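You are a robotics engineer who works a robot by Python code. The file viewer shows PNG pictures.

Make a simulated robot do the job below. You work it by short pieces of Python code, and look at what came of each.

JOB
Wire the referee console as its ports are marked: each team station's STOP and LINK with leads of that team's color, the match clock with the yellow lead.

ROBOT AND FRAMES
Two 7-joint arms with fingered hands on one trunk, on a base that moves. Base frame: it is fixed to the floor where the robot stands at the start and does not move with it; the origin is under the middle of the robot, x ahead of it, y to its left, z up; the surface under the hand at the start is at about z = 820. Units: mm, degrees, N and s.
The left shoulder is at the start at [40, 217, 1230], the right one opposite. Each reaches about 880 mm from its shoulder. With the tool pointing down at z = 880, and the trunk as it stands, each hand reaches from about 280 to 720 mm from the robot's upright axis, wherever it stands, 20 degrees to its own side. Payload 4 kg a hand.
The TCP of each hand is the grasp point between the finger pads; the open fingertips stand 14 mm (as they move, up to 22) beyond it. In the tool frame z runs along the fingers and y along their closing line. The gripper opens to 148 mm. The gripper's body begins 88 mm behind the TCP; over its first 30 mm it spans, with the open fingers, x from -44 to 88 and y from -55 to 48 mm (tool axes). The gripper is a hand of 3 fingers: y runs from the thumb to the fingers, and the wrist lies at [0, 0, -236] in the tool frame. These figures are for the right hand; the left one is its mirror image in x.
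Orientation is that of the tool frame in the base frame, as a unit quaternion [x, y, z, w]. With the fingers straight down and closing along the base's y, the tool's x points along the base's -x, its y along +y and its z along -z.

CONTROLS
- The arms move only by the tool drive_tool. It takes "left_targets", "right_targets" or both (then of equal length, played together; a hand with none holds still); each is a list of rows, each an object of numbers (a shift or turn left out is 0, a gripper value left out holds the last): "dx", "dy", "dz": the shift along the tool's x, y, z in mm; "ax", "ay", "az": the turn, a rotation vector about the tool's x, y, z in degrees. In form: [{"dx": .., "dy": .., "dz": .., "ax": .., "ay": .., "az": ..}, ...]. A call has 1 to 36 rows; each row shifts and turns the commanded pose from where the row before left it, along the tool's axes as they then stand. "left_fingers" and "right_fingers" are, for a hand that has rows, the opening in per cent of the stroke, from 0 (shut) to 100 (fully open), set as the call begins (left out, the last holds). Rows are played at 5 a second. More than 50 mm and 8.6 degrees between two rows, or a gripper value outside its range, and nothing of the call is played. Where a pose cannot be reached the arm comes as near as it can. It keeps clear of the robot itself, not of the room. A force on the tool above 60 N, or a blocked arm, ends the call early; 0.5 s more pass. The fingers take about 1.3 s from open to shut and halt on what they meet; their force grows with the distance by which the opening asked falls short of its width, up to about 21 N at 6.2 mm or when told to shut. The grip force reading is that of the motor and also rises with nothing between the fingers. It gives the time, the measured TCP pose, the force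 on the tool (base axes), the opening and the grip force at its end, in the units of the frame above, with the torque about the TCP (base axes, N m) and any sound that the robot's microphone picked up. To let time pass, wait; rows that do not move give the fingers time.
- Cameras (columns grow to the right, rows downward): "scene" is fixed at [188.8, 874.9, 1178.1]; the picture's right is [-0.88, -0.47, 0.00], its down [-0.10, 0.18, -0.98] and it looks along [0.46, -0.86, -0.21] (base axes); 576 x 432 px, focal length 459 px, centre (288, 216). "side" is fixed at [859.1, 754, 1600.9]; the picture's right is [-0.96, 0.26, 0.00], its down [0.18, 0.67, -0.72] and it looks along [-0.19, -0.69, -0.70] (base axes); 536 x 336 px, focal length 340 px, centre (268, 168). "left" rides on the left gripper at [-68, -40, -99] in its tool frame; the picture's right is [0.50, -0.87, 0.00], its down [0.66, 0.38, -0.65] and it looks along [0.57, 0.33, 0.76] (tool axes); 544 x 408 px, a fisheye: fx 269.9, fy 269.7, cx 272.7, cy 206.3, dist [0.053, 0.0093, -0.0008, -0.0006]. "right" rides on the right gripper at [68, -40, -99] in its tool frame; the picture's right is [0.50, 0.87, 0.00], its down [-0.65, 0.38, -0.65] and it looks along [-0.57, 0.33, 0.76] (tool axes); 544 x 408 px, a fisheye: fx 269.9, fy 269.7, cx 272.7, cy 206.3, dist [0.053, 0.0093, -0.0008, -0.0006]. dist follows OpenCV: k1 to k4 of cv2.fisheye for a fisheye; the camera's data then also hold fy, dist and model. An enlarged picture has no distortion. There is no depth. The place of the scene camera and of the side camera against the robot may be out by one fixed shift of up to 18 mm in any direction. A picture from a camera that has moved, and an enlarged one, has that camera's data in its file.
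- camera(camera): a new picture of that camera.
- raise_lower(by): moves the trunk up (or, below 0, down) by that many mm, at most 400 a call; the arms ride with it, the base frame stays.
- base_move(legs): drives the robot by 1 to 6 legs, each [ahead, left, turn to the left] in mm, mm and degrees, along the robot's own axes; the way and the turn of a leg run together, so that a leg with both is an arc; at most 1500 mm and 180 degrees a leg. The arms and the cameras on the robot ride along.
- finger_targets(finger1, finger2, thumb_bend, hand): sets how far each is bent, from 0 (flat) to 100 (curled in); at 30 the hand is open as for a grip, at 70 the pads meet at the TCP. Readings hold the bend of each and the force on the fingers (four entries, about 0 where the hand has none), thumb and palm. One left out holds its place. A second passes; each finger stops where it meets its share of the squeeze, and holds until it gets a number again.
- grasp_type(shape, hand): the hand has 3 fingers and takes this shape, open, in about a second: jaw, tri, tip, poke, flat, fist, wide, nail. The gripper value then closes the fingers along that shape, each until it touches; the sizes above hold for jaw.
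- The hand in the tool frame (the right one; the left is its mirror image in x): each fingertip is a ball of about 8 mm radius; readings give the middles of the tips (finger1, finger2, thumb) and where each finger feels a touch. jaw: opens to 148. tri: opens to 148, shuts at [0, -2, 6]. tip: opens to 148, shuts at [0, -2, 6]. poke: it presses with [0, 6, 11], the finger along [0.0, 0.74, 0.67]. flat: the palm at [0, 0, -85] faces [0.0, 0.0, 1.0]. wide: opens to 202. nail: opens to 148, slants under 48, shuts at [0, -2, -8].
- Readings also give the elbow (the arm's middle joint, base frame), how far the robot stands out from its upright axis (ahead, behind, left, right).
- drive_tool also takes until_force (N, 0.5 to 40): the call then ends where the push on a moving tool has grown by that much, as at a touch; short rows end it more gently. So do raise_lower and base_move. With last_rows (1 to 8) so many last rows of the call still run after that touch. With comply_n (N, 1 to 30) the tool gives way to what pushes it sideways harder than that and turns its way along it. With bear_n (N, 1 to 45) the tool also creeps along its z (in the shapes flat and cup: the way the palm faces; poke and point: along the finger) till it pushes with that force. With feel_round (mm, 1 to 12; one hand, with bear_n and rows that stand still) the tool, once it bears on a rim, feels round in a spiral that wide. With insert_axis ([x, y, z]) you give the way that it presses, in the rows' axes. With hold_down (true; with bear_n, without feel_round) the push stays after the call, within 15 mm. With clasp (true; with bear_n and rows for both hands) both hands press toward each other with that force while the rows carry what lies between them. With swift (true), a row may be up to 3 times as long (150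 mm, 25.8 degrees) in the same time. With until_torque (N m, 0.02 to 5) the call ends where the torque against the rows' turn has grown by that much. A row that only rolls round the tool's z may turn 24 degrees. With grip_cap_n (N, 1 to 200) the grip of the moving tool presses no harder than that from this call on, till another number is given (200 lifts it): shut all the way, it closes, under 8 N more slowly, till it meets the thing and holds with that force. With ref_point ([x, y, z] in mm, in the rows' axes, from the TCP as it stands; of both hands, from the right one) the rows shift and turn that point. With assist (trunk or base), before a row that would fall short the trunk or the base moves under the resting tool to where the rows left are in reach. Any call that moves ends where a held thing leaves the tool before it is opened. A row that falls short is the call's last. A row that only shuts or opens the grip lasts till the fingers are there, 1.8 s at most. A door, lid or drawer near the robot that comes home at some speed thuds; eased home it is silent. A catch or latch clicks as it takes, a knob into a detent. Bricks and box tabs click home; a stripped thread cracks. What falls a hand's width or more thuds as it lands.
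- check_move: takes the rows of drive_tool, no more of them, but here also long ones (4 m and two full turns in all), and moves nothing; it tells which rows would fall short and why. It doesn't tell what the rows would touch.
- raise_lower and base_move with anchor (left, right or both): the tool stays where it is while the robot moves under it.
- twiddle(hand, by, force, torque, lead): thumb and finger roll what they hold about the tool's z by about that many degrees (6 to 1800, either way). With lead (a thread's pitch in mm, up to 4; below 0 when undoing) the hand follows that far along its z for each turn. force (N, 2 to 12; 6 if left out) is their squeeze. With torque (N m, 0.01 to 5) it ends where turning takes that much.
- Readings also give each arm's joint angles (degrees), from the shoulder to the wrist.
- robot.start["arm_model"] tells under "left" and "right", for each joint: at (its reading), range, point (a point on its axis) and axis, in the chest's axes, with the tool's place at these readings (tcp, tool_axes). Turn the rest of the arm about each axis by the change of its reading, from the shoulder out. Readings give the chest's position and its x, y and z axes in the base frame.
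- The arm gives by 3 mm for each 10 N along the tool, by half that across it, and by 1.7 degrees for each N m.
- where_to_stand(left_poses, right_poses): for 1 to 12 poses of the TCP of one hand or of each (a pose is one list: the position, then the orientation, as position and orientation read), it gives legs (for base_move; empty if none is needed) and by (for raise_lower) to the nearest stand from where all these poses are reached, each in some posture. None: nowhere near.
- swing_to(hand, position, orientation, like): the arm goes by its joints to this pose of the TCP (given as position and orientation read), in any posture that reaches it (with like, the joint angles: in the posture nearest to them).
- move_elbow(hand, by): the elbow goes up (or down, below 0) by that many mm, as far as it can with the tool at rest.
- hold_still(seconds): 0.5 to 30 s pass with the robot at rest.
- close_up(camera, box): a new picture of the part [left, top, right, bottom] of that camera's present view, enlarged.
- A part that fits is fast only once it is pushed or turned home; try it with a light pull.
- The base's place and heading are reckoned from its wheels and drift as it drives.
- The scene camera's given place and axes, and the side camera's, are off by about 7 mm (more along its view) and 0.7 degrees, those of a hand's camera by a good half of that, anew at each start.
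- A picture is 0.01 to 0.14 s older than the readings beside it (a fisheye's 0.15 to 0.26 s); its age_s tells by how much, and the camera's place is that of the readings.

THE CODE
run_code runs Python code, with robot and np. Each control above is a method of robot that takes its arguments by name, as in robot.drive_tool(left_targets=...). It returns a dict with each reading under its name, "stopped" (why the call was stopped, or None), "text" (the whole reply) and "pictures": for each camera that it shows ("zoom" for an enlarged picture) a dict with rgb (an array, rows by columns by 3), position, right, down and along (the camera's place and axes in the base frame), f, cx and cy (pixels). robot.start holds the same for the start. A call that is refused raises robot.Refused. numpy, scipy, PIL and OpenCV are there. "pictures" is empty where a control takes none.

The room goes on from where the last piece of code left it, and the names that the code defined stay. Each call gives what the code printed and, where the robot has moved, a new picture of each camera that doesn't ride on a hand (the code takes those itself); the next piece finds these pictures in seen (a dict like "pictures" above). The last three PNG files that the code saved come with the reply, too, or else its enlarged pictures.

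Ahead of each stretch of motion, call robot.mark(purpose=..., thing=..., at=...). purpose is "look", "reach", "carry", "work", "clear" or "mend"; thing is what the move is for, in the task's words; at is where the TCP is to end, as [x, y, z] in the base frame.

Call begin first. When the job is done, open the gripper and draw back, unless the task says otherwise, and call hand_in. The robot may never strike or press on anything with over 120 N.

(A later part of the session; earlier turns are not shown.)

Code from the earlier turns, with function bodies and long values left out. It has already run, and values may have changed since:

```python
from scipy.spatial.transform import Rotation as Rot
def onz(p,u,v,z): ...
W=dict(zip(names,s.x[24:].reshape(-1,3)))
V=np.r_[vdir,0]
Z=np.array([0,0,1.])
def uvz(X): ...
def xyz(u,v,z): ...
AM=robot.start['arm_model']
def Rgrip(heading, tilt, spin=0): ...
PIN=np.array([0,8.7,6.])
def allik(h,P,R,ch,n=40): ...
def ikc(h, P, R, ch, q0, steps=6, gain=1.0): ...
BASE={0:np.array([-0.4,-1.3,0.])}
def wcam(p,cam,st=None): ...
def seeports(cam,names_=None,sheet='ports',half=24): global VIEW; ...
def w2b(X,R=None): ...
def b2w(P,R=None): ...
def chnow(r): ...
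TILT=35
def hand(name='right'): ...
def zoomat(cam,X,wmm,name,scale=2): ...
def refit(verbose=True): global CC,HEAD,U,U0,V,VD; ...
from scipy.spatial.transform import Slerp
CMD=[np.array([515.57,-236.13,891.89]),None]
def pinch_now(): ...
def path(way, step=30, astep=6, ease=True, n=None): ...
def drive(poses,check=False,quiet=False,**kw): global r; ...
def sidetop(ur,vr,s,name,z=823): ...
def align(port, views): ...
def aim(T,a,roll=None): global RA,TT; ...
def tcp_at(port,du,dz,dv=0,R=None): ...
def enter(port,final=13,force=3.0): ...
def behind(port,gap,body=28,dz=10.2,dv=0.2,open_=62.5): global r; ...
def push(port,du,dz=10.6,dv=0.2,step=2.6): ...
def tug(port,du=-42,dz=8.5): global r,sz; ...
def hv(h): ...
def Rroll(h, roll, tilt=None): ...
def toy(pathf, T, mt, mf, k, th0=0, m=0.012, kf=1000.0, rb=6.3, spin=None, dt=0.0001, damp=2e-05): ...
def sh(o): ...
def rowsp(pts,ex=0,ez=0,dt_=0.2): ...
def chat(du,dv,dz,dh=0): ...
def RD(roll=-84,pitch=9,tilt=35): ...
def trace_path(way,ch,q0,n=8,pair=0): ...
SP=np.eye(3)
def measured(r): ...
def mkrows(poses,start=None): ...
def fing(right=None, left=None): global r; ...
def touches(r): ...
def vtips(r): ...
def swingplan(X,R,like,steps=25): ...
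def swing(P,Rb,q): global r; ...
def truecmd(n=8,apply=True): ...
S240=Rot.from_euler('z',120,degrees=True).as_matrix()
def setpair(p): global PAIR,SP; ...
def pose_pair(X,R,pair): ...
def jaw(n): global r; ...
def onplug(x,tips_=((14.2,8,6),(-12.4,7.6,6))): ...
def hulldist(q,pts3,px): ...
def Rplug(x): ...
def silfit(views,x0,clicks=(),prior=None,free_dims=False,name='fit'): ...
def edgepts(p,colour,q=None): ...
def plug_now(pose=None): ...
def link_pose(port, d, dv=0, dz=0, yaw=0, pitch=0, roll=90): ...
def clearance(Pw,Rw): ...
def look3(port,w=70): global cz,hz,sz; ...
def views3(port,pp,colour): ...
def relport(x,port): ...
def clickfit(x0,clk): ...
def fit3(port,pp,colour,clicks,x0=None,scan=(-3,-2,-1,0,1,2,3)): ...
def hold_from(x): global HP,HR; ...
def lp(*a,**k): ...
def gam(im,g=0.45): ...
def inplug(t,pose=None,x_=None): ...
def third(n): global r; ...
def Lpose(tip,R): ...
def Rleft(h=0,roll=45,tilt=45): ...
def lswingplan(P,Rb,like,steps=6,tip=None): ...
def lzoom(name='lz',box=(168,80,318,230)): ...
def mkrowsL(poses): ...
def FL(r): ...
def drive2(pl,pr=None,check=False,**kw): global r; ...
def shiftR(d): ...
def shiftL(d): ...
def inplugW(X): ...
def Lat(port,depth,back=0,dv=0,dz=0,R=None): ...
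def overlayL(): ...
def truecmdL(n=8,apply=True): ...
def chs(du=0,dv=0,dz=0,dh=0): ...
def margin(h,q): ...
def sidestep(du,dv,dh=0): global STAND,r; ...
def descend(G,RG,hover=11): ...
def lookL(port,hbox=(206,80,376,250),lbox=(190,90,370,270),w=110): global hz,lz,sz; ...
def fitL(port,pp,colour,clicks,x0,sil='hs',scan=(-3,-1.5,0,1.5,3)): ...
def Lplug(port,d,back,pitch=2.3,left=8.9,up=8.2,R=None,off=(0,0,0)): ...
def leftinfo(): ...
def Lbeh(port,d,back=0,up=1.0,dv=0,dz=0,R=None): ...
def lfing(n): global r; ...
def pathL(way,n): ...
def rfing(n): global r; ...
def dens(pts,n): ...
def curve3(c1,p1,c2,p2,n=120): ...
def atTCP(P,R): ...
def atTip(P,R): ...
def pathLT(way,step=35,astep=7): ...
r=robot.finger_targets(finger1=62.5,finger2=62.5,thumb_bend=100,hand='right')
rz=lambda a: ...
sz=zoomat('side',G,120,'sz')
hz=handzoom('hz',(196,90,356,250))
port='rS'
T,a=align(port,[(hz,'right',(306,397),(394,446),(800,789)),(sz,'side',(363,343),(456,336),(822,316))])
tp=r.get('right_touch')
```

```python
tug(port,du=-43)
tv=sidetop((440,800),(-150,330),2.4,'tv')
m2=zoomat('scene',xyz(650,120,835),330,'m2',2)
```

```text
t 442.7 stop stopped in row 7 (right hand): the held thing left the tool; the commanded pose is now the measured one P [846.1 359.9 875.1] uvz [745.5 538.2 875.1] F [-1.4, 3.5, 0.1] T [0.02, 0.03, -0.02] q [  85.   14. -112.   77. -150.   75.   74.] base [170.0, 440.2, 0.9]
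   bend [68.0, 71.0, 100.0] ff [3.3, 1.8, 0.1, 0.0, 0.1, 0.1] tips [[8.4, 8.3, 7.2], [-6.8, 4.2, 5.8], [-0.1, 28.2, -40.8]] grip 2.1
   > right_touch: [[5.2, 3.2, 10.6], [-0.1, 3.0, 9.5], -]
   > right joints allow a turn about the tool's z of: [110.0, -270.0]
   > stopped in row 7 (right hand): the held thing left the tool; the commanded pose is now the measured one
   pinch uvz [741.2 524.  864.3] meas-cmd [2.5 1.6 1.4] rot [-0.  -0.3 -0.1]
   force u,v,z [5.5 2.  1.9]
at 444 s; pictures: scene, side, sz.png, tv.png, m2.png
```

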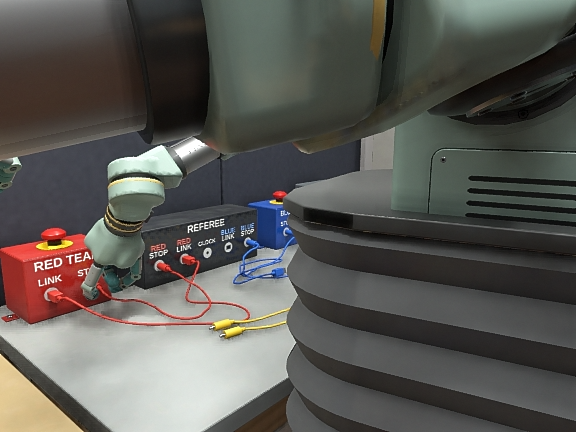

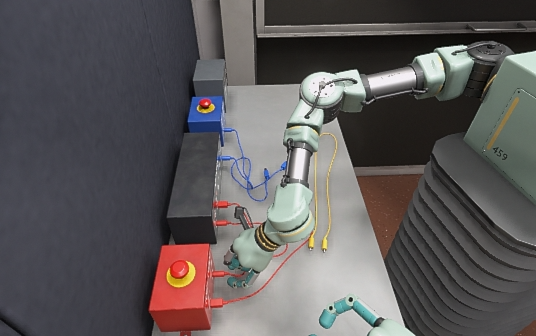

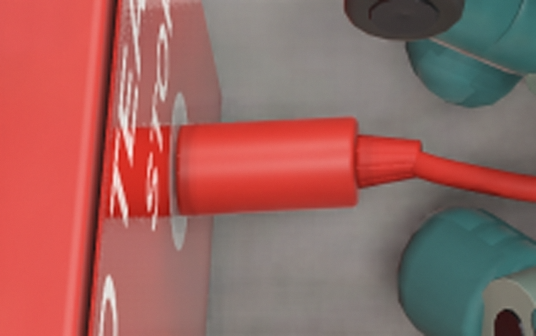

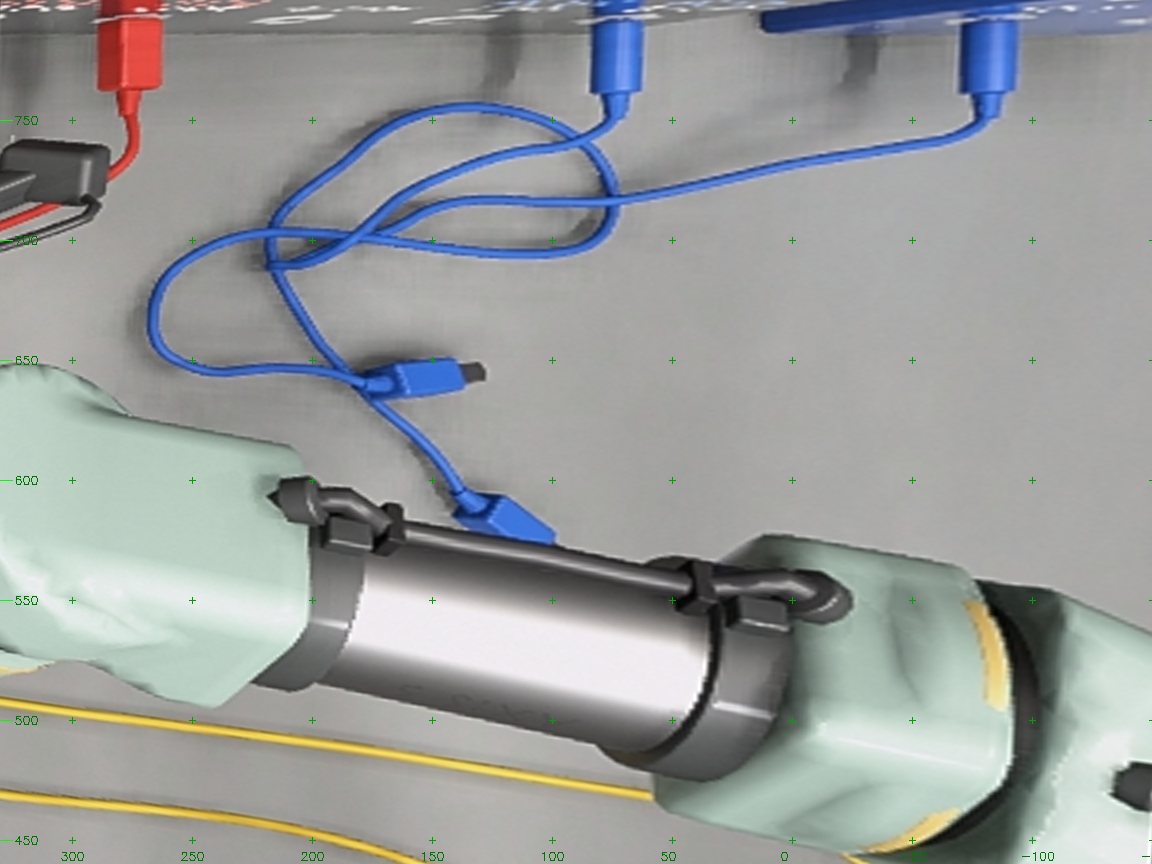

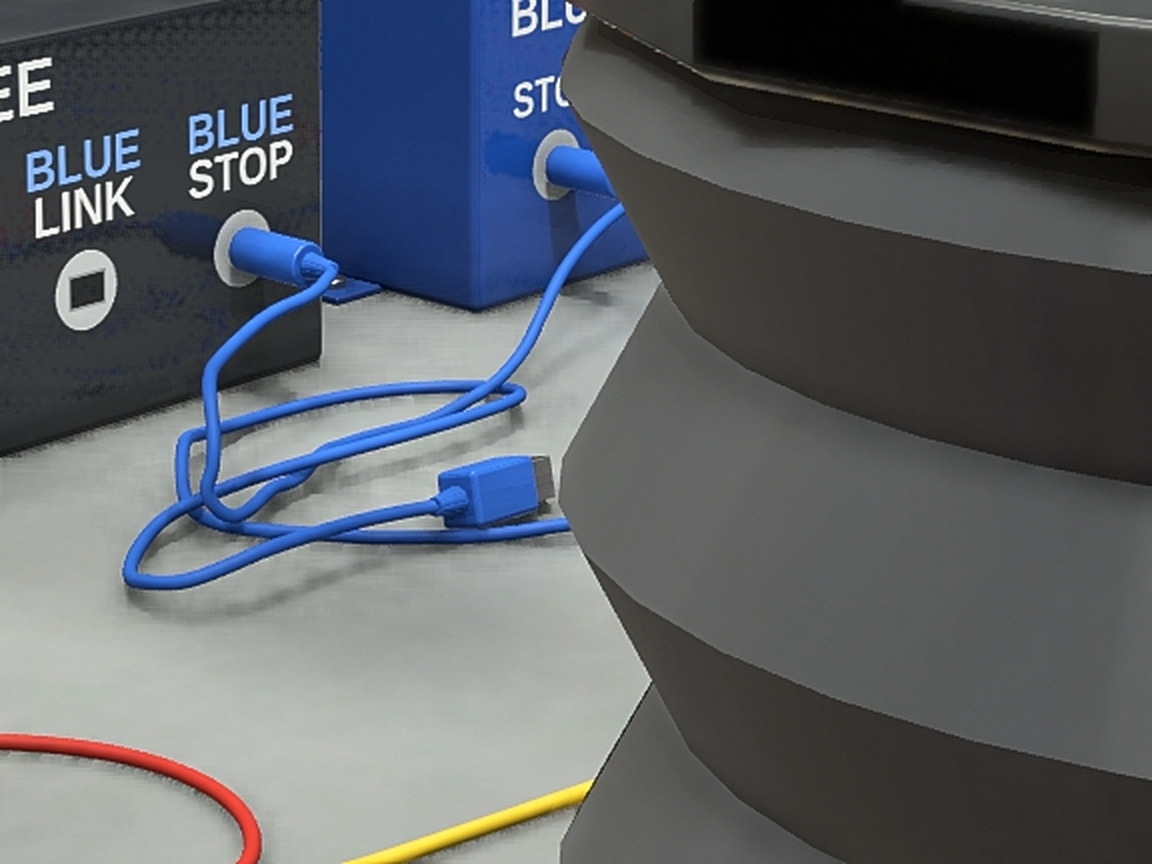

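```python
print({k:(np.round(v,1).tolist(),uvz(b2w(np.r_[v[:2],0])).round()) for k,v in BASE.items()})
print('HP',HP,'rel',(Rot.from_matrix(Rgrip(0,TILT)@HR).as_euler('ZYX',degrees=True)).round(1))
Pw,Rw=link_pose('bL',3,pitch=2.3,roll=87.5); print(clearance(Pw,Rw),'z axis',uvz(Rw[:,2]))
print(np.array(AM['right']['range']).tolist(),np.array(AM['left']['range']).tolist())
Mx=np.diag([-1.,1,1])
def mirrorR(R): return (np.eye(3)-2*np.outer(V,V))@R@Mx
def mirrorP(P,port): return P-2*V*((P-W[port])@V)
for dv in (-300,-350,-400):
    ch=chs(0,dv); print('== base v',450+dv)
    Pw,Rw=link_pose('bL',3,pitch=2.3,roll=87.5); P,Rb=w2b(Pw,Rw@S240.T)
    print(' right holder bL',[(round(m),q.round().astype(int).tolist(),uvz(b2w(el)).round().tolist()) for m,q,el in allik('right',P,Rb,ch,24)[:4]])
    P,Rb=Lplug('bL',3,0)
    print(' left pusher bL',[(round(m),q.round().astype(int).tolist(),uvz(b2w(el)).round().tolist()) for m,q,el in allik('left',P,Rb,ch,24)[:3]])
    Pw,Rw=link_pose('cBL',3,pitch=2.3,roll=87.5); P,Rb=w2b(mirrorP(Pw,'cBL'),mirrorR(Rw@S240.T))
    print(' left holder cBL',[(round(m),q.round().astype(int).tolist(),uvz(b2w(el)).round().tolist()) for m,q,el in allik('left',P,Rb,ch,24)[:4]])
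    Pw,Rw=b2w(*Lplug('cBL',3,0)); P,Rb=w2b(mirrorP(Pw,'cBL'),mirrorR(Rw))
    print(' right pusher cBL',[(round(m),q.round().astype(int).tolist(),uvz(b2w(el)).round().tolist()) for m,q,el in allik('right',P,Rb,ch,24)[:3]])
print([l for l in r['text'].split('\n') if 'stands' in l])
```

```text
{0: ([-0.4, -1.3, 0.0], array([ -1., -17.,   0.])), 1: ([143.8, 308.9, 1.0], array([ 70., 317.,   0.])), 2: ([170.1, 440.2, 0.8], array([ 67., 451.,   0.]))}
HP [-4.2  5.3  9.2] rel [13.8  6.2 -5.4]
{'PIP': 4.8, 'DIP': 12.8, 'MCP': 15.1, 'palm': 8.6, 'wrist': 15.8} z axis [ 0.6  0.8 -0.1]
[[-66.0, 170.0], [-23.0, 147.0], [-147.0, 147.0], [2.0, 144.0], [-164.0, 164.0], [-164.0, 164.0], [-172.0, 172.0]] [[-66.0, 170.0], [-23.0, 147.0], [-147.0, 147.0], [2.0, 144.0], [-164.0, 164.0], [-164.0, 164.0], [-172.0, 172.0]]
== base v 150
 right holder bL [(46, [28, 23, 34, 48, 113, -91, 98], [366.0, -161.0, 949.0]), (38, [23, 38, -4, 48, -72, 68, -134], [348.0, -230.0, 974.0]), (38, [23, 38, -5, 48, -70, 67, -134], [348.0, -232.0, 975.0]), (37, [23, 39, -8, 48, -67, 66, -135], [348.0, -236.0, 978.0])]
 left pusher bL []
 left holder cBL []
 right pusher cBL [(50, [46, 38, -66, 94, 26, -44, -63], [428.0, -191.0, 1026.0]), (50, [49, 39, -70, 94, 24, -43, -59], [433.0, -193.0, 1036.0]), (45, [26, 22, -27, 94, 39, -56, -102], [359.0, -123.0, 931.0])]
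== base v 100
 right holder bL [(47, [21, 27, 12, 57, -95, 70, -125], [340.0, -229.0, 938.0]), (45, [23, 22, 22, 57, -108, 78, -126], [345.0, -205.0, 932.0]), (28, [53, 5, 98, 57, 64, -130, 97], [451.0, -88.0, 1008.0]), (22, [32, 50, -51, 57, -13, 45, -150], [365.0, -319.0, 1024.0])]
 left pusher bL []
 left holder cBL []
 right pusher cBL [(53, [60, 34, -86, 91, 18, -45, -41], [469.0, -203.0, 1067.0]), (51, [41, 28, -55, 91, 28, -50, -73], [418.0, -187.0, 986.0]), (50, [40, 27, -53, 91, 28, -51, -75], [414.0, -184.0, 981.0])]
== base v 50
 right holder bL [(49, [22, 37, -18, 64, -60, 45, -123], [340.0, -319.0, 960.0]), (44, [20, 25, 6, 63, 120, -61, 94], [333.0, -266.0, 928.0]), (22, [22, 36, -17, 63, 142, -45, 80], [340.0, -318.0, 959.0]), (19, [41, 51, -72, 63, -145, -38, 33], [389.0, -364.0, 1045.0])]
 left pusher bL [(8, [60, -15, -84, 47, 35, -27, -83], [375.0, 228.0, 1056.0]), (4, [55, -15, -73, 47, -160, 31, 70], [364.0, 221.0, 1038.0]), (2, [45, -21, -46, 47, 32, -38, -119], [335.0, 187.0, 1008.0])]
 left holder cBL []
 right pusher cBL [(49, [56, 26, -80, 86, 21, -49, -47], [467.0, -208.0, 1042.0]), (47, [68, 26, -100, 86, 16, -47, -27], [495.0, -202.0, 1096.0]), (40, [73, 25, -107, 86, 14, -47, -19], [504.0, -194.0, 1117.0])]
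['stands out: [689.0, 276.0, 587.0, 352.0]']
at 444 s; pictures: none, as the robot has not moved
```

```python
c,Rc=chnow(r); print(c,Rot.from_matrix(Rc).as_euler('ZYX',degrees=True),r['robot x, y, heading'],r.get('trunk travel'))
print(robot.start['chest position'],robot.start['chest axes'])
print(r['text'][:1500])
```

```text
[ 175.4  442.3 1226.4] [ 0.9  0.3 -0.1] [170.1, 440.2, 0.8] None
[4.6, -1.0, 1229.0] [[1.0, 0.0, -0.0039], [0.0, 1.0, 0.0006], [0.0039, -0.0006, 1.0]]
time: 444.2
left_position: [745.3, 608.3, 1075.1]
left_orientation: [0.647, -0.577, 0.496, 0.057]
left_ft_force: [-1.0, -0.6, -0.2]
left_mean force: [-0.16, 0.24, -0.02]
left_torque: [0.0, -0.01, 0.03]
left_width: 23.6
left_grasp_force: 0.1
left_shape: nail
left_bend: [70.0, 69.0, 57.0]
left_finger forces: [0.1, 0.1, 0.1, 0.0, 0.0, 0.0]
left_fingertips: [[-15.9, 9.5, -8.3], [17.4, 9.6, -8.6], [-0.3, -21.1, -8.3]]
left_joint angles: [65.9, 57.2, -63.1, 113.0, -115.7, 47.4, 46.4]
left_elbow: [407.7, 953.9, 1150.7]
right_position: [847.3, 357.2, 875.1]
right_orientation: [-0.594, 0.745, -0.238, 0.189]
right_ft_force: [-0.1, 0.0, 0.3]
right_mean force: [0.28, 0.62, 0.33]
right_torque: [0.0, 0.02, -0.01]
right_width: 35.9
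right_grasp_force: 0.1
right_shape: fingers
right_bend: [63.0, 63.0, 100.0]
right_finger forces: [0.1, 0.0, 0.1, 0.0, 0.0, 0.0]
right_fingertips: [[18.8, 10.0, 6.3], [-18.3, 10.9, 6.2], [-0.1, 29.3, -39.1]]
right_joint angles: [84.7, 13.7, -111.9, 76.5, -150.1, 75.2, 73.6]
right_elbow: [570.9, 172.5, 1181.8]
trunk travel left (down, up): [-398.0, 108.0]
robot x, y, heading: [170.1, 440.2, 0.8]
stands out: [689.0, 276.0, 587.0, 352.0]
chest position: [175.4, 442.3, 1226.4]
chest axes: [[0.9999, 0.0164, -0.0048], [-0.0164, 0.9999, -0.0012], [0.0048, 0.0013, 1.0]]
at 444 s; pictures: none, as the robot has not moved
```

```python
def best(h,P,Rb,ch,seeds):
    out=[]
    for s_ in seeds:
        q,e,el=ikc(h,P,Rb,ch,np.array(s_,float),20)
        if e<1: out.append((margin(h,q),q.round().astype(int).tolist(),uvz(b2w(el)).round().astype(int).tolist()))
    return sorted(out,key=lambda t:-t[0])
SH=[[22,37,-18,64,-60,45,-123],[20,25,6,63,120,-61,94]]; SPU=[[60,13,-86,77,38,-30,-78],[53,10,-72,77,-150,37,62]]
Pw,Rw=link_pose('bL',3,pitch=2.3,roll=87.5); A1=w2b(Pw,Rw@S240.T); A2=Lplug('bL',3,0)
Pw,Rw=link_pose('cBL',3,pitch=2.3,roll=87.5); A3=w2b(mirrorP(Pw,'cBL'),mirrorR(Rw@S240.T))
Pw,Rw=b2w(*Lplug('cBL',3,0)); A4=w2b(mirrorP(Pw,'cBL'),mirrorR(Rw))
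for dh in (-13.6,):
  for dz in (0,-60):
    for v in (100,50,0):
        ch=chs(0,v-451,dz,dh); print('== v',v,'dh',dh,'dz',dz)
        for nm,h,A,sd in (('R hold bL','right',A1,SH),('L push bL','left',A2,SPU),('L hold cBL','left',A3,SH),('R push cBL','right',A4,SPU)):
            print('  ',nm,best(h,*A,ch,sd))
```

```text
== v 100 dh -13.6 dz 0
   R hold bL [(36, [39, 14, 11, 38, 113, -79, 89], [354, -204, 971]), (35, [41, 25, -31, 39, -63, 61, -137], [350, -255, 991])]
   L push bL [(19, [60, -3, -82, 59, 24, -39, -61], [422, 270, 1046])]
   L hold cBL [(42, [39, 20, -40, 51, -58, 40, -126], [346, 425, 970]), (33, [35, 11, -14, 51, 117, -54, 88], [335, 382, 947])]
   R push cBL [(37, [56, 15, -77, 77, 28, -40, -68], [411, -179, 1031])]
== v 50 dh -13.6 dz 0
   R hold bL [(41, [39, 24, -34, 46, -61, 51, -131], [344, -294, 979]), (35, [36, 13, -1, 46, 116, -67, 89], [340, -243, 955])]
   L push bL [(27, [58, 5, -80, 68, 25, -40, -64], [420, 271, 1036])]
   L hold cBL [(42, [39, 23, -36, 48, -60, 48, -129], [344, 394, 976]), (35, [35, 12, -5, 48, 116, -63, 89], [338, 344, 952])]
   R push cBL [(30, [57, 8, -78, 71, 26, -41, -65], [418, -184, 1033])]
== v 0 dh -13.6 dz 0
   R hold bL [(44, [39, 21, -38, 51, -59, 43, -127], [345, -327, 971]), (35, [34, 12, -12, 51, 118, -57, 88], [336, -284, 949])]
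   L push bL [(34, [57, 12, -78, 74, 27, -40, -67], [414, 267, 1032])]
   L hold cBL [(37, [41, 25, -32, 42, -62, 57, -134], [347, 357, 986]), (36, [38, 13, 5, 42, 114, -74, 89], [348, 306, 964])]
   R push cBL [(23, [59, 0, -82, 63, 24, -40, -61], [424, -185, 1043])]
== v 100 dh -13.6 dz -60
   R hold bL [(51, [41, 33, -36, 56, -60, 50, -121], [335, -296, 944]), (43, [36, 20, -3, 56, 117, -69, 101], [334, -237, 907])]
   L push bL [(22, [64, -1, -81, 67, 32, -48, -61], [438, 285, 1013])]
   L hold cBL [(49, [43, 27, -47, 65, -59, 30, -108], [349, 465, 933]), (41, [36, 19, -25, 65, 114, -44, 102], [334, 424, 899])]
   R push cBL [(39, [60, 17, -75, 84, 36, -48, -68], [423, -190, 997])]
== v 50 dh -13.6 dz -60
   R hold bL [(53, [41, 31, -41, 62, -59, 41, -115], [338, -334, 938]), (43, [35, 20, -14, 61, 117, -57, 101], [330, -283, 901])]
   L push bL [(29, [63, 7, -78, 76, 34, -49, -63], [435, 284, 1003])]
   L hold cBL [(52, [42, 30, -43, 63, -58, 38, -113], [340, 434, 936]), (42, [35, 20, -18, 63, 117, -53, 101], [330, 386, 900])]
   R push cBL [(32, [62, 10, -78, 79, 34, -49, -63], [435, -197, 1004])]
== v 0 dh -13.6 dz -60
   R hold bL [(51, [42, 28, -45, 65, -58, 33, -110], [345, -368, 935]), (42, [35, 19, -22, 65, 115, -48, 102], [332, -323, 899])]
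   L push bL [(36, [61, 14, -76, 82, 36, -49, -66], [427, 279, 998])]
   L hold cBL [(53, [42, 32, -40, 58, -58, 46, -119], [336, 399, 943]), (42, [36, 20, -7, 58, 117, -65, 102], [332, 340, 903])]
   R push cBL [(25, [64, 3, -80, 71, 32, -49, -60], [440, -199, 1011])]
at 444 s; pictures: none, as the robot has not moved
```

```python
ch=chs(0,50-451,0,-13.6)
Pf,Rf=link_pose('bL',-13,0,4,0,2,87); Xf=Pf+Rf@PIN
RG=Rroll(-85-13,-4); R1=Rroll(-75,10); R2=Rroll(-30,55)
way=[(xyz(643,-130,831),RG),(xyz(640,-190,850),R1),(xyz(690,-150,880),R2),(Xf,Rf)]
P,Rb=pose_pair(*way[0],3)
sol=allik('right',P,Rb,ch,60)
seen_=[]
for m,q,el in sol:
    if any(np.abs(q-s_).max()<35 for s_ in seen_): continue
    seen_.append(q); t_=trace_path(way,ch,q,pair=3); print(round(m),q.round(),t_[0],t_[1],[a.tolist() for a in t_[2]],t_[3])
```

```text
25 [  80.    2. -117.   43. -135.  115.  -16.] 2 99 [[80, 1, -119, 43, -132, 114, -15], [91, 20, -127, 89, -144, 94, 9], [18, 31, -22, 102, -162, 52, -58], [36, 27, -35, 55, -59, 46, -127]] [ 325. -312.  972.]
21 [  65.    3.  -72.   43.   96. -143. -111.] 31 0.3 [[71, 4, -90, 43, 106, -132, -114], [73, 27, -96, 89, 87, -122, -114], [66, 51, -101, 103, 3, -41, -128], [36, 26, -34, 55, -61, 47, -126]] [ 325. -310.  971.]
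12 [ 52. -11. -14.  43.  92. 149. -75.] 2 20.1 [[52, -11, -14, 43, 92, 149, -75], [33, -1, -16, 89, 98, 139, -93], [31, -21, 41, 103, 162, 101, -142], [54, -12, 87, 55, 159, 116, -168]] [ 405. -119. 1017.]
11 [  52.  -12.  -12.   43.   30. -148. -135.] 13 0.3 [[53, -10, -17, 43, 37, -150, -131], [36, 8, -28, 89, 46, -149, -147], [45, 49, -70, 103, 18, -41, -159], [45, 33, -62, 55, -21, 39, -143]] [ 344. -341. 1010.]
3 [  52.  -20.   12.   43.   -7. -133. -154.] 9 0.3 [[52, -16, 0, 43, 11, -141, -145], [36, 8, -29, 89, 46, -149, -146], [45, 50, -70, 103, 18, -41, -159], [45, 33, -62, 55, -21, 39, -143]] [ 343. -341. 1009.]
2 [  87.   -4. -145.   43.  -99.   98.  -10.] 2 99 [[84, -1, -131, 43, -116, 106, -12], [91, 20, -127, 89, -145, 95, 9], [18, 31, -22, 102, -162, 52, -58], [36, 27, -35, 55, -59, 46, -127]] [ 325. -312.  972.]
2 [ 65.   3. -71.  43. 162. 144. -44.] 2 20.1 [[62, 1, -60, 43, 144, 149, -54], [51, 23, -59, 89, 138, 147, -59], [31, -21, 41, 103, 162, 101, -142], [54, -12, 87, 55, 159, 116, -168]] [ 405. -119. 1017.]
at 444 s; pictures: none, as the robot has not moved
```

```python
def tonow(pose_,ch):
    c,Rc=chnow(r); P,Rb=pose_; Q=Rc@ch[1].T
    return c+Q@(P-ch[0]),Q@Rb
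def realrows(ps,start):
    P,R=start; rows=[]
    for P2,R2 in ps:
        d=R.T@(P2-P); a_=np.degrees(Rot.from_matrix(R.T@R2).as_rotvec())
        rows.append(dict(zip(('dx','dy','dz','ax','ay','az'),[round(float(x),3) for x in np.r_[d,a_]]))); P,R=P2,R2
    return rows
truecmd()
X0,R0=pinch_now(); up=w2b(X0+xyz(-60,0,70)-R0@PIN,R0)
for nm,way2 in (('A',way),('B',[way[0],(xyz(640,-190,850),Rroll(-70,0)),(xyz(660,-170,870),Rroll(-20,10)),(xyz(700,-140,880),Rroll(-5,55)),(Xf,Rf)]),('C',[way[0],(xyz(640,-190,870),Rroll(-90,35)),(xyz(660,-170,890),Rroll(-60,70)),(xyz(700,-140,880),Rroll(-25,85)),(Xf,Rf)])):
    ps=[up,tonow(pose_pair(way2[0][0]+Z*60,way2[0][1],3),ch)]+[tonow(pose_pair(*w,3),ch) for w in way2]
    print(nm,np.degrees(Rot.from_matrix(ps[1][1]@ps[0][1].T).magnitude()).round(),robot.check_move(right_targets=realrows(ps,CMD))['text'][:700])
```

```text
true cmd - CMD [ 0.5 -2.3  1.1] sd 0.25
A 67.0 right hand would fall short: row 5, 6 (row 5: joint 3, 5 at its end (1 is at the shoulder); short by 34.0 mm and 34.0 degrees; another posture of the arm reaches the last pose; with assist the robot looks for a place from which the rows are in reach)
right fingertips at the last pose, as now bent (base frame): [[867.0, 283.0, 860.0], [839.0, 304.0, 849.0], [827.0, 254.0, 842.0]]
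B 67.0 every row is in reach
right fingertips at the last pose, as now bent (base frame): [[867.0, 283.0, 860.0], [839.0, 304.0, 849.0], [827.0, 254.0, 843.0]]
C 67.0 right hand would fall short: row 5, 6, 7 (row 5: joint 3, 5 at its end (1 is at the shoulder); short by 20.0 mm and 35.0 degrees; another posture of the arm reaches the last pose; with assist the robot looks for a place from which the rows are in reach)
right fingertips at the last pose, as now bent (base frame): [[867.0, 283.0, 860.0], [839.0, 304.0, 849.0], [827.0, 254.0, 842.0]]
at 444 s; pictures: scene, side
```

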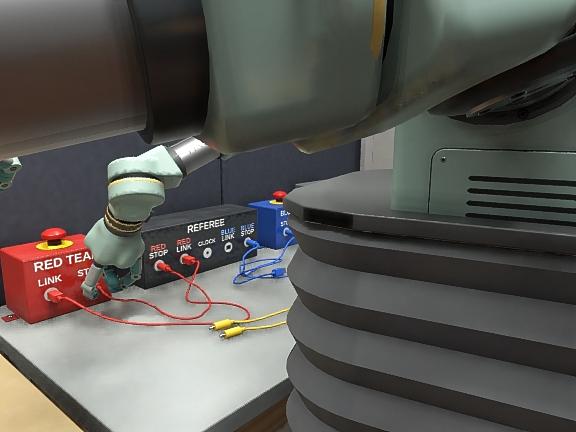

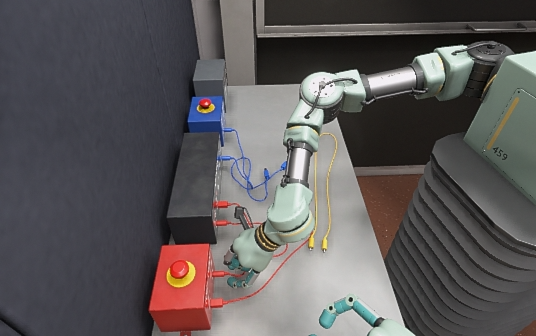

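```python
def dense(way,n=6):
    out=[]
    for (X0,R0),(X1,R1) in zip(way[:-1],way[1:]):
        S=Slerp([0,1],Rot.from_matrix([R0,R1]))
        for t in np.linspace(0,1,n+1)[1:]: out.append((X0*(1-t)+X1*t,S(t).as_matrix()))
    return out
wayB=[way[0],(xyz(640,-190,850),Rroll(-70,0)),(xyz(660,-170,870),Rroll(-20,10)),(xyz(700,-140,880),Rroll(-5,55)),(Xf,Rf)]
q=np.array([80,1,-119,43,-132,114,-15.])
for w in dense(wayB,5):
    q,e,el=ikc('right',*pose_pair(*w,3),ch,q,4); print(q.round().astype(int),round(e,1),margin('right',q),uvz(b2w(el)).round())
ps=[up,tonow(pose_pair(wayB[0][0]+Z*60,wayB[0][1],3),ch),tonow(pose_pair(*wayB[0],3),ch)]+[tonow(pose_pair(*w,3),ch) for w in dense(wayB,8)]
print(robot.check_move(right_targets=realrows(ps,CMD))['text'][:700])
```

```text
[  83    6 -120   54 -132  110  -12] 0.1 27 [ 470. -172. 1166.]
[  84    9 -120   62 -135  108  -11] 0.0 26 [ 470. -196. 1177.]
[  86   13 -122   70 -136  104   -9] 0.1 25 [ 469. -217. 1189.]
[  88   16 -123   77 -139  102   -9] 0.0 24 [ 466. -238. 1198.]
[  90   19 -125   83 -140   98   -8] 0.1 22 [ 462. -257. 1209.]
[  92   22 -126   90 -144   92   -7] 0.1 20 [ 458. -274. 1220.]
[  93   24 -128   95 -148   85   -8] 0.1 16 [ 452. -292. 1230.]
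[  95   28 -130  100 -151   78   -9] 0.1 12 [ 444. -311. 1237.]
[  96   31 -131  103 -155   70  -11] 0.1 9 [ 434. -331. 1242.]
[  96   35 -131  105 -158   62  -14] 0.0 6 [ 422. -353. 1242.]
[  90   42 -122  104 -159   53  -17] 0.0 5 [ 397. -389. 1213.]
[  83   47 -113  102 -156   42  -20] 0.3 8 [ 374. -413. 1185.]
[  76   50 -105   98 -149   29  -23] 0.2 15 [ 356. -425. 1161.]
[  73   51 -103   92 -136   13  -28] 0.1 28 [ 349. -428. 1147.]
[  78   48 -117   85 -118  -10  -27] 0.1 30 [ 365. -417. 1161.]
[  77   46 -118   79 -120  -19  -12] 0.0 28 [ 374. -405. 1153.]
[  73   43 -116   74 -123  -26    0] 0.0 31 [ 377. -394. 1134.]
[  69   41 -112   68 -125  -32   11] 0.3 35 [ 380. -382. 1113.]
[  66   38 -110   62 -123  -39   20] 0.1 37 [ 383. -366. 1093.]
[  62   35 -107   55 -122  -46   28] 0.1 40 [ 385. -347. 1073.]
every row is in reach
right fingertips at the last pose, as now bent (base frame): [[867.0, 284.0, 860.0], [839.0, 304.0, 849.0], [827.0, 255.0, 842.0]]
at 444 s; pictures: scene, side
```

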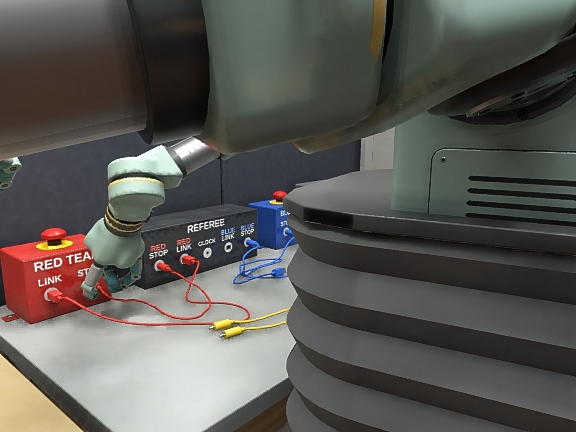

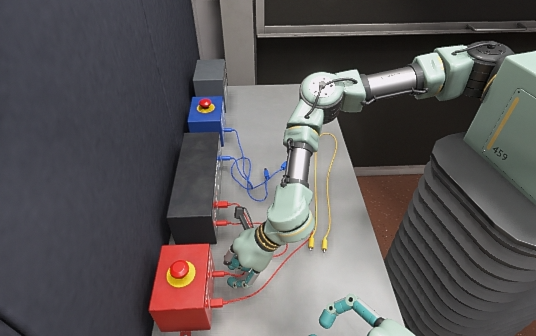

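```python
ch1=chs(0,330-451,0,-13.6)
X0,R0=pinch_now()
drive(path([(X0+xyz(-10,0,18),R0),(X0+xyz(-36,-10,56),R0)],n=5),quiet=True)
setpair(3)
Pt,Rt=tonow(pose_pair(xyz(640,165,935),Rroll(-98,-4),3),ch1); Pw,Rw=b2w(Pt,Rt@S240); Xt=Pw+Rw@PIN
ps=path([(Xt,Rw)],step=30,astep=7); print(len(ps),uvz(Xt))
for p_ in ps[::3]+[ps[-1]]:
    Pw,Rw=b2w(*p_); print(uvz(Pw+Rw@PIN).round(),'cam',uvz(Pw+Rw@SP.T@np.array([68,-40,-99])).round())
drive(ps,check=True)
```

```text
pinch uvz [707.1 511.5 920.6] meas-cmd [ 1.4 -0.5 -0.8] rot [-0.1 -0.1 -0.1]
13 [662.6 425.2 935.1]
[714. 515. 929.] cam [ 688.  443. 1039.]
[702. 494. 931.] cam [ 702.  441. 1054.]
[687. 468. 932.] cam [ 719.  444. 1060.]
[672. 442. 934.] cam [ 731.  450. 1054.]
[663. 425. 935.] cam [ 736.  454. 1043.]
[663. 425. 935.] cam [ 736.  454. 1043.]
check: every row is in reach
right fingertips at the last pose, as now bent (base frame): [[743.0, 259.0, 952.0], [726.0, 286.0, 935.0], [724.0, 292.0, 987.0]]
at 446 s; pictures: scene, side
```

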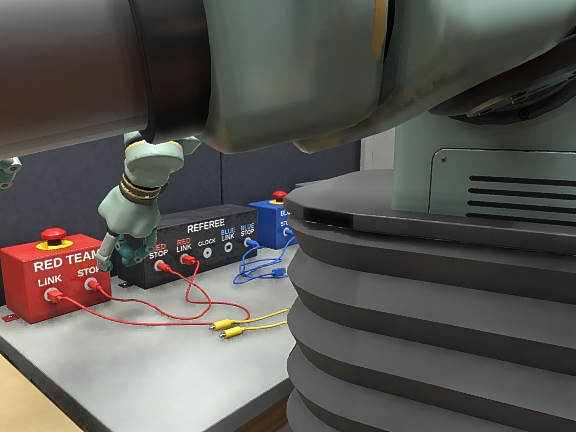

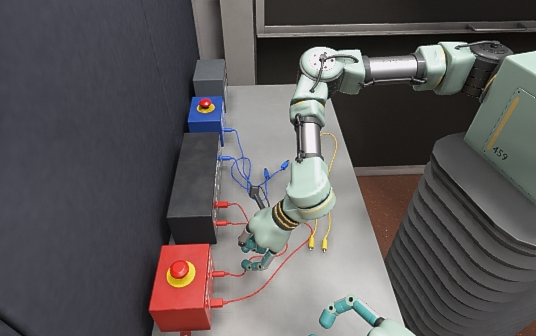

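```python
robot.mark(purpose='reach',thing='blue LINK lead, first plug',at=list(map(float,w2b(xyz(643,150,840)))))
drive(ps,right_fingers=24); print(vtips(r).tolist())
sidestep(6,-121,-13.6)
print(uvz(b2w(np.r_[r['robot x, y, heading'][:2],0])))
truecmd(); truecmdL(); seeports('right',half=34,sheet='pr'); seeports('left',half=34,sheet='pl'); hand()
```

```text
t 449.3 stop None P [743.4 279.4 944.5] uvz [663.1 437.  944.5] F [-0.8, 0.6, -0.8] T [-0.01, -0.02, 0.0] q [  98.    2. -130.   59. -113.  113.  -10.] base [170.1, 440.2, 0.8]
   bend [60.0, 61.0, 60.0] ff [0.1, 0.1, 0.0, 0.0, 0.0, 0.0] tips [[23.3, 12.2, 6.6], [-22.5, 12.7, 5.6], [-0.1, -26.3, 5.9]] grip 0.0
   > right joints allow a turn about the tool's z of: [200.0, -160.0]
   pinch uvz [661.1 424.3 935.1] meas-cmd [-1.7 -0.6  0. ] rot [ 0.2 -0.2 -0.2]
[[-1.1, -26.3, 6.6], [22.2, 13.1, 5.6], [-22.7, 13.2, 5.9]]
leg [ -22.7 -119.   -13.6] stopped None base [136.7 320.8 -12.9] t 451.4
meas-cmd right [-2.3  1.1 -0.7] [-0.1 -0.2 -0.3] left [-1.4 -0.5 -0.6]
[ 60.9 327.5   0. ]
   true cmd - CMD [-4.1  0.2  0.5] sd 0.25
   true left cmd - CML [-2.2 -2.3 -1. ] sd 0.27
right [('cBL', [-4.78, -3.49], (90, 12.18))]
left [('cRS', [-3.46, 1.5], (64, 12.12)), ('cC', [-4.17, 1.32], (90, 12.18)), ('cBL', [-4.75, 1.2], (88, 12.17)), ('cBS', [-5.52, 1.2], (61, 12.23)), ('bL', [-10.31, 0.99], (73, 12.26)), ('kI', [-15.74, 0.63], (90, 12.27))]
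at 451 s; pictures: scene, side, pr.png, pl.png, right.png
```

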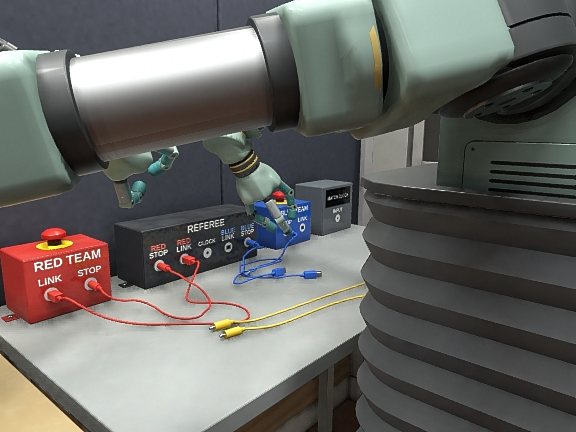

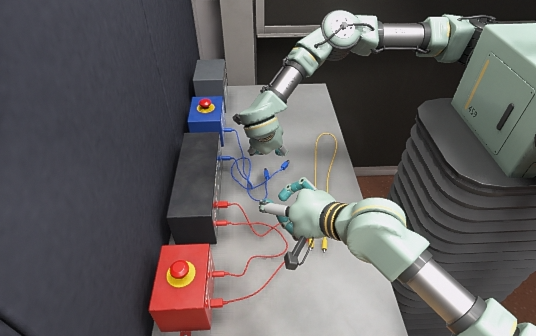

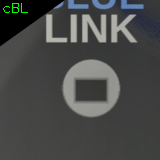

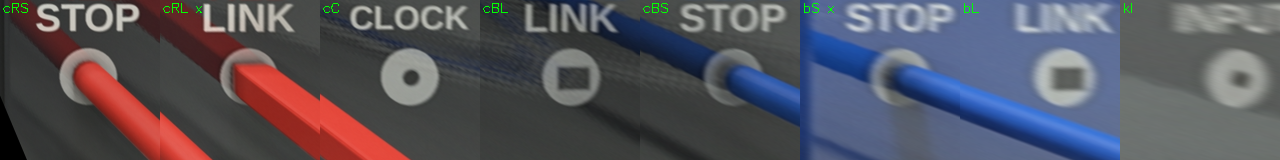

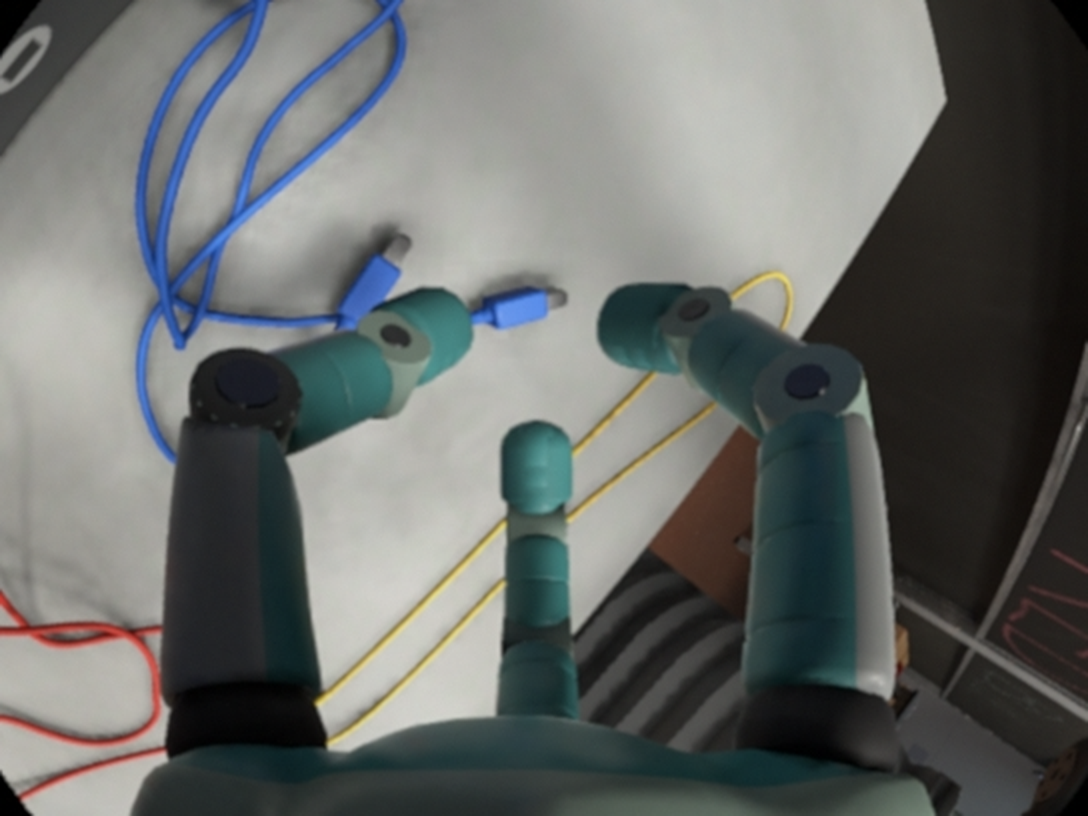

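```python
refit(); print(uvz(b2w(np.r_[r['robot x, y, heading'][:2],0])))
C=xyz(643,150,828)
hz=zoomat('right',C,90,'hz'); sz=zoomat('side',C,90,'sz'); cz=zoomat('scene',C,90,'cz')
```

```text
rms 0.45 right [ 2.3  0.2 -3.3  0.   0.1  0.4] scene [ 3.1 14.4  2.7  0.1  0.3 -0.5] side [ 0.4  2.   1.4  0.1 -0.1  0.3]
drift [ -4.2 -13.8   0.3] U0 785.77 head -12.79 portz 864.67 last view [ 0.   0.2  0.3  0.  -0.1  0. ]
[ 61.3 328.7   0. ]
at 451 s; pictures: hz.png, sz.png, cz.png
```

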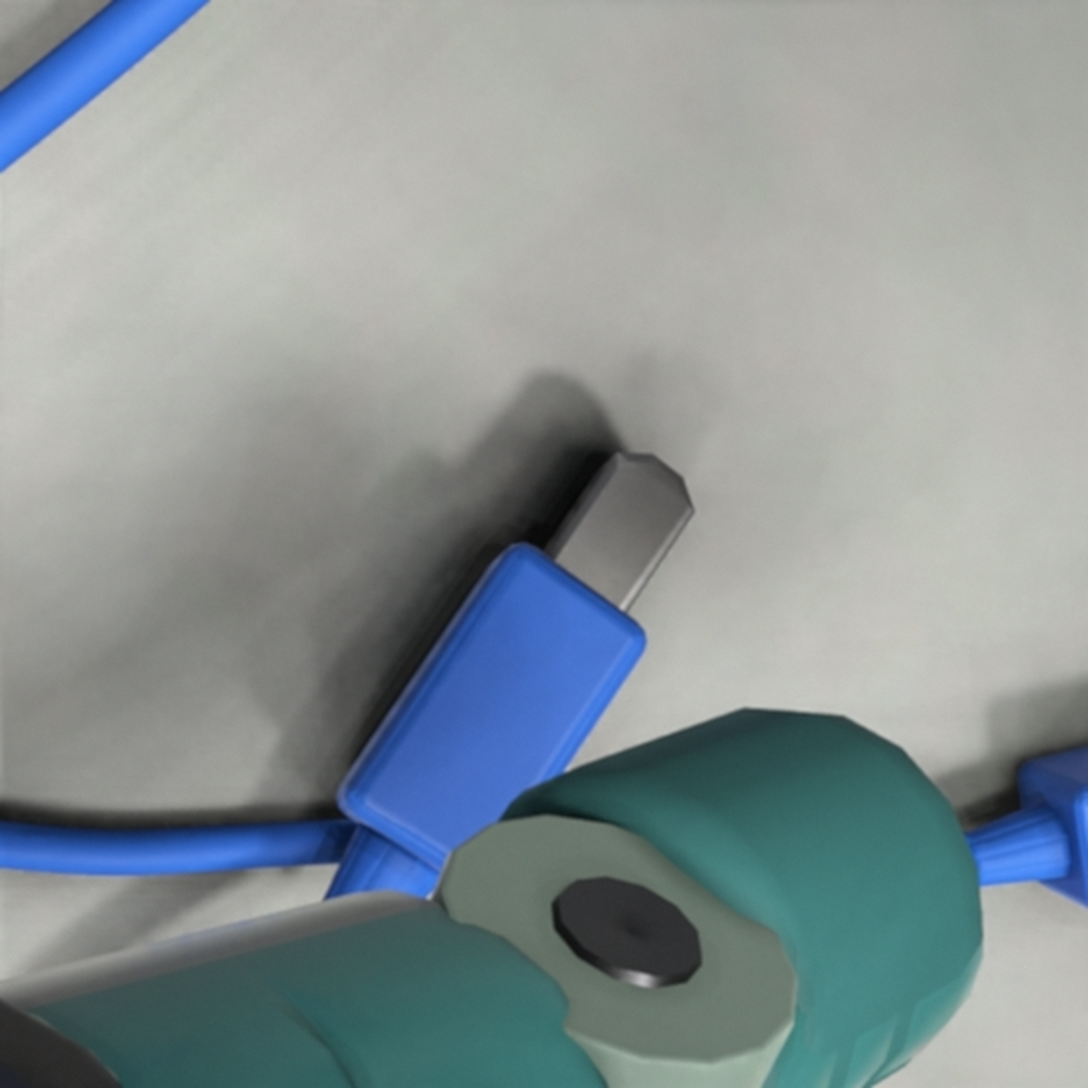

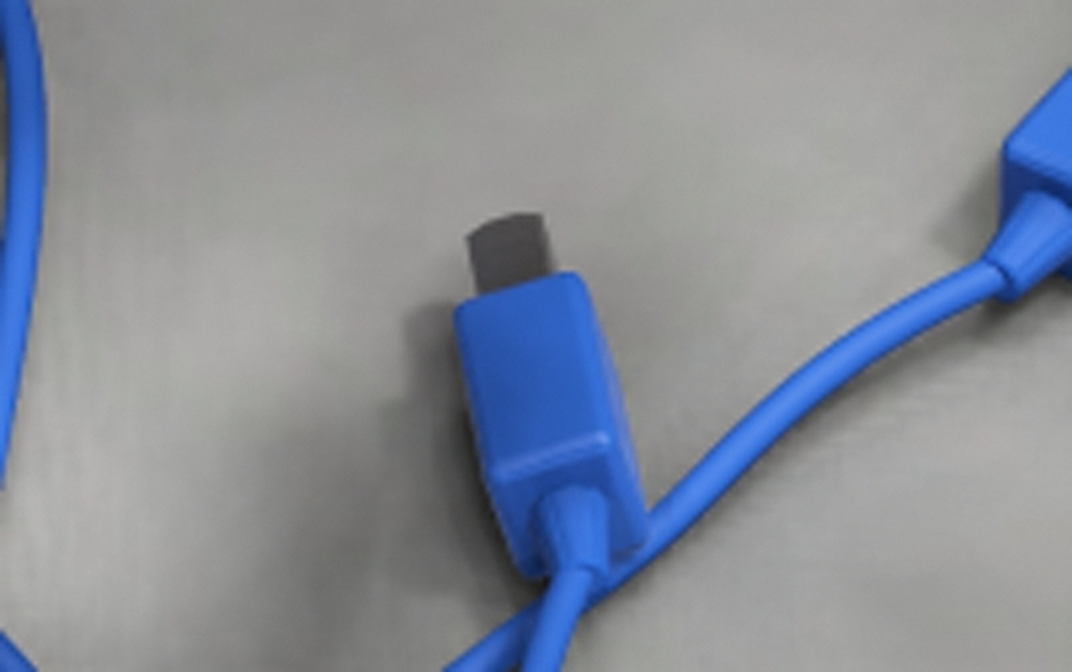

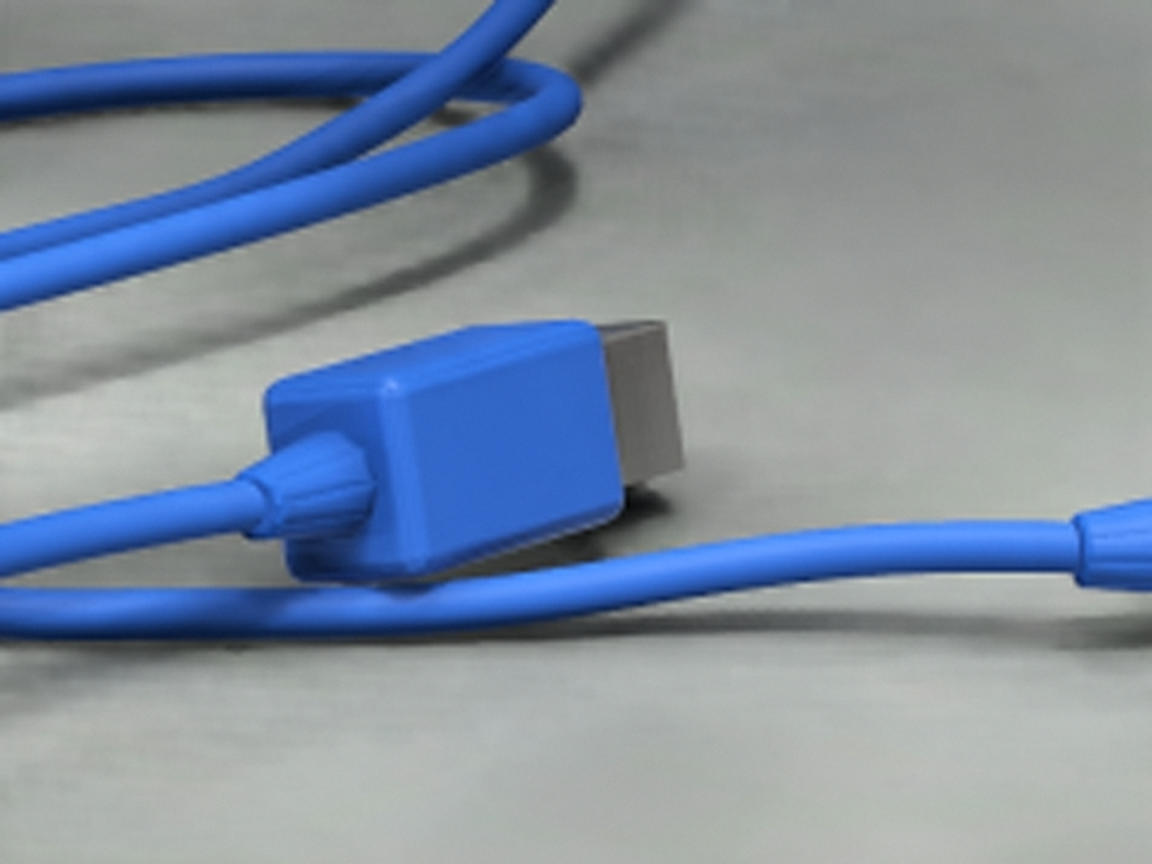

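```python
qh,qs,qc=wcam(hz,'right'),wcam(sz,'side'),wcam(cz,'scene')
ck=[(qs,(24.6,4,6),(467,237),0.25),(qs,(24.6,-4,6),(542,214),0.25),(qc,(24.6,-4,6),(666,322),0.25),(qc,(24.6,-4,-6),(683,468),0.25),(qc,(-23,0,0),(256,508),0.4),(qs,(-23,0,0),(576,571),0.4)]
x=silfit([(qs,edgepts(sz,'blue')),(qc,edgepts(cz,'blue'))],np.r_[641,157,830,-85,5,-10],clicks=ck,name='fit')
ckh=[(qh,(24.6,4,6),(617,457),0.2),(qh,(24.6,-4,6),(692,510),0.2),(qh,(14,4,6),(553,560),0.2),(qh,(14,-4,6),(621,608),0.2)]
xh=silfit([(qh,edgepts(hz,'blue',qh))],x,clicks=ckh,prior=lambda y:[(y[2]-x[2])/0.2,(y[4]-x[4])/1],name='fit2')
X,Rr0=pinch_now(); print(uvz(X),uvz(b2w(*measured(r))[0]+Rr0@PIN))
for px in [(0,848),(170,850),(330,842)]: print(uvz(onz(qh,*px,822)))
for px in [(600,590),(700,480),(820,380),(990,278)]: print(uvz(onz(qs,*px,823)))
```

```text
centre [642.2 165.8 830.7] head -84.7 pitch 5.2 roll -13.9 sd [0.  0.1 0.  0.2 0.2 0.3] n [120, 138] rms 0.69 
centre [643.6 165.1 830.8] head -85.0 pitch 4.8 roll -14.8 sd [0.1 0.1 0.2 0.5 1.  0.4] n [71] rms 0.68 
[630.5 165.  935.6] [632.1 165.4 934.4]
[664.2 199.8 822. ]
[654.1 191.5 822. ]
[644.4 182.4 822. ]
[638.1 181.  823. ]
[627.4 166.3 823. ]
[614.6 152.8 823. ]
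[596.4 139.  823. ]
at 451 s; pictures: fit.png, fit2.png
```

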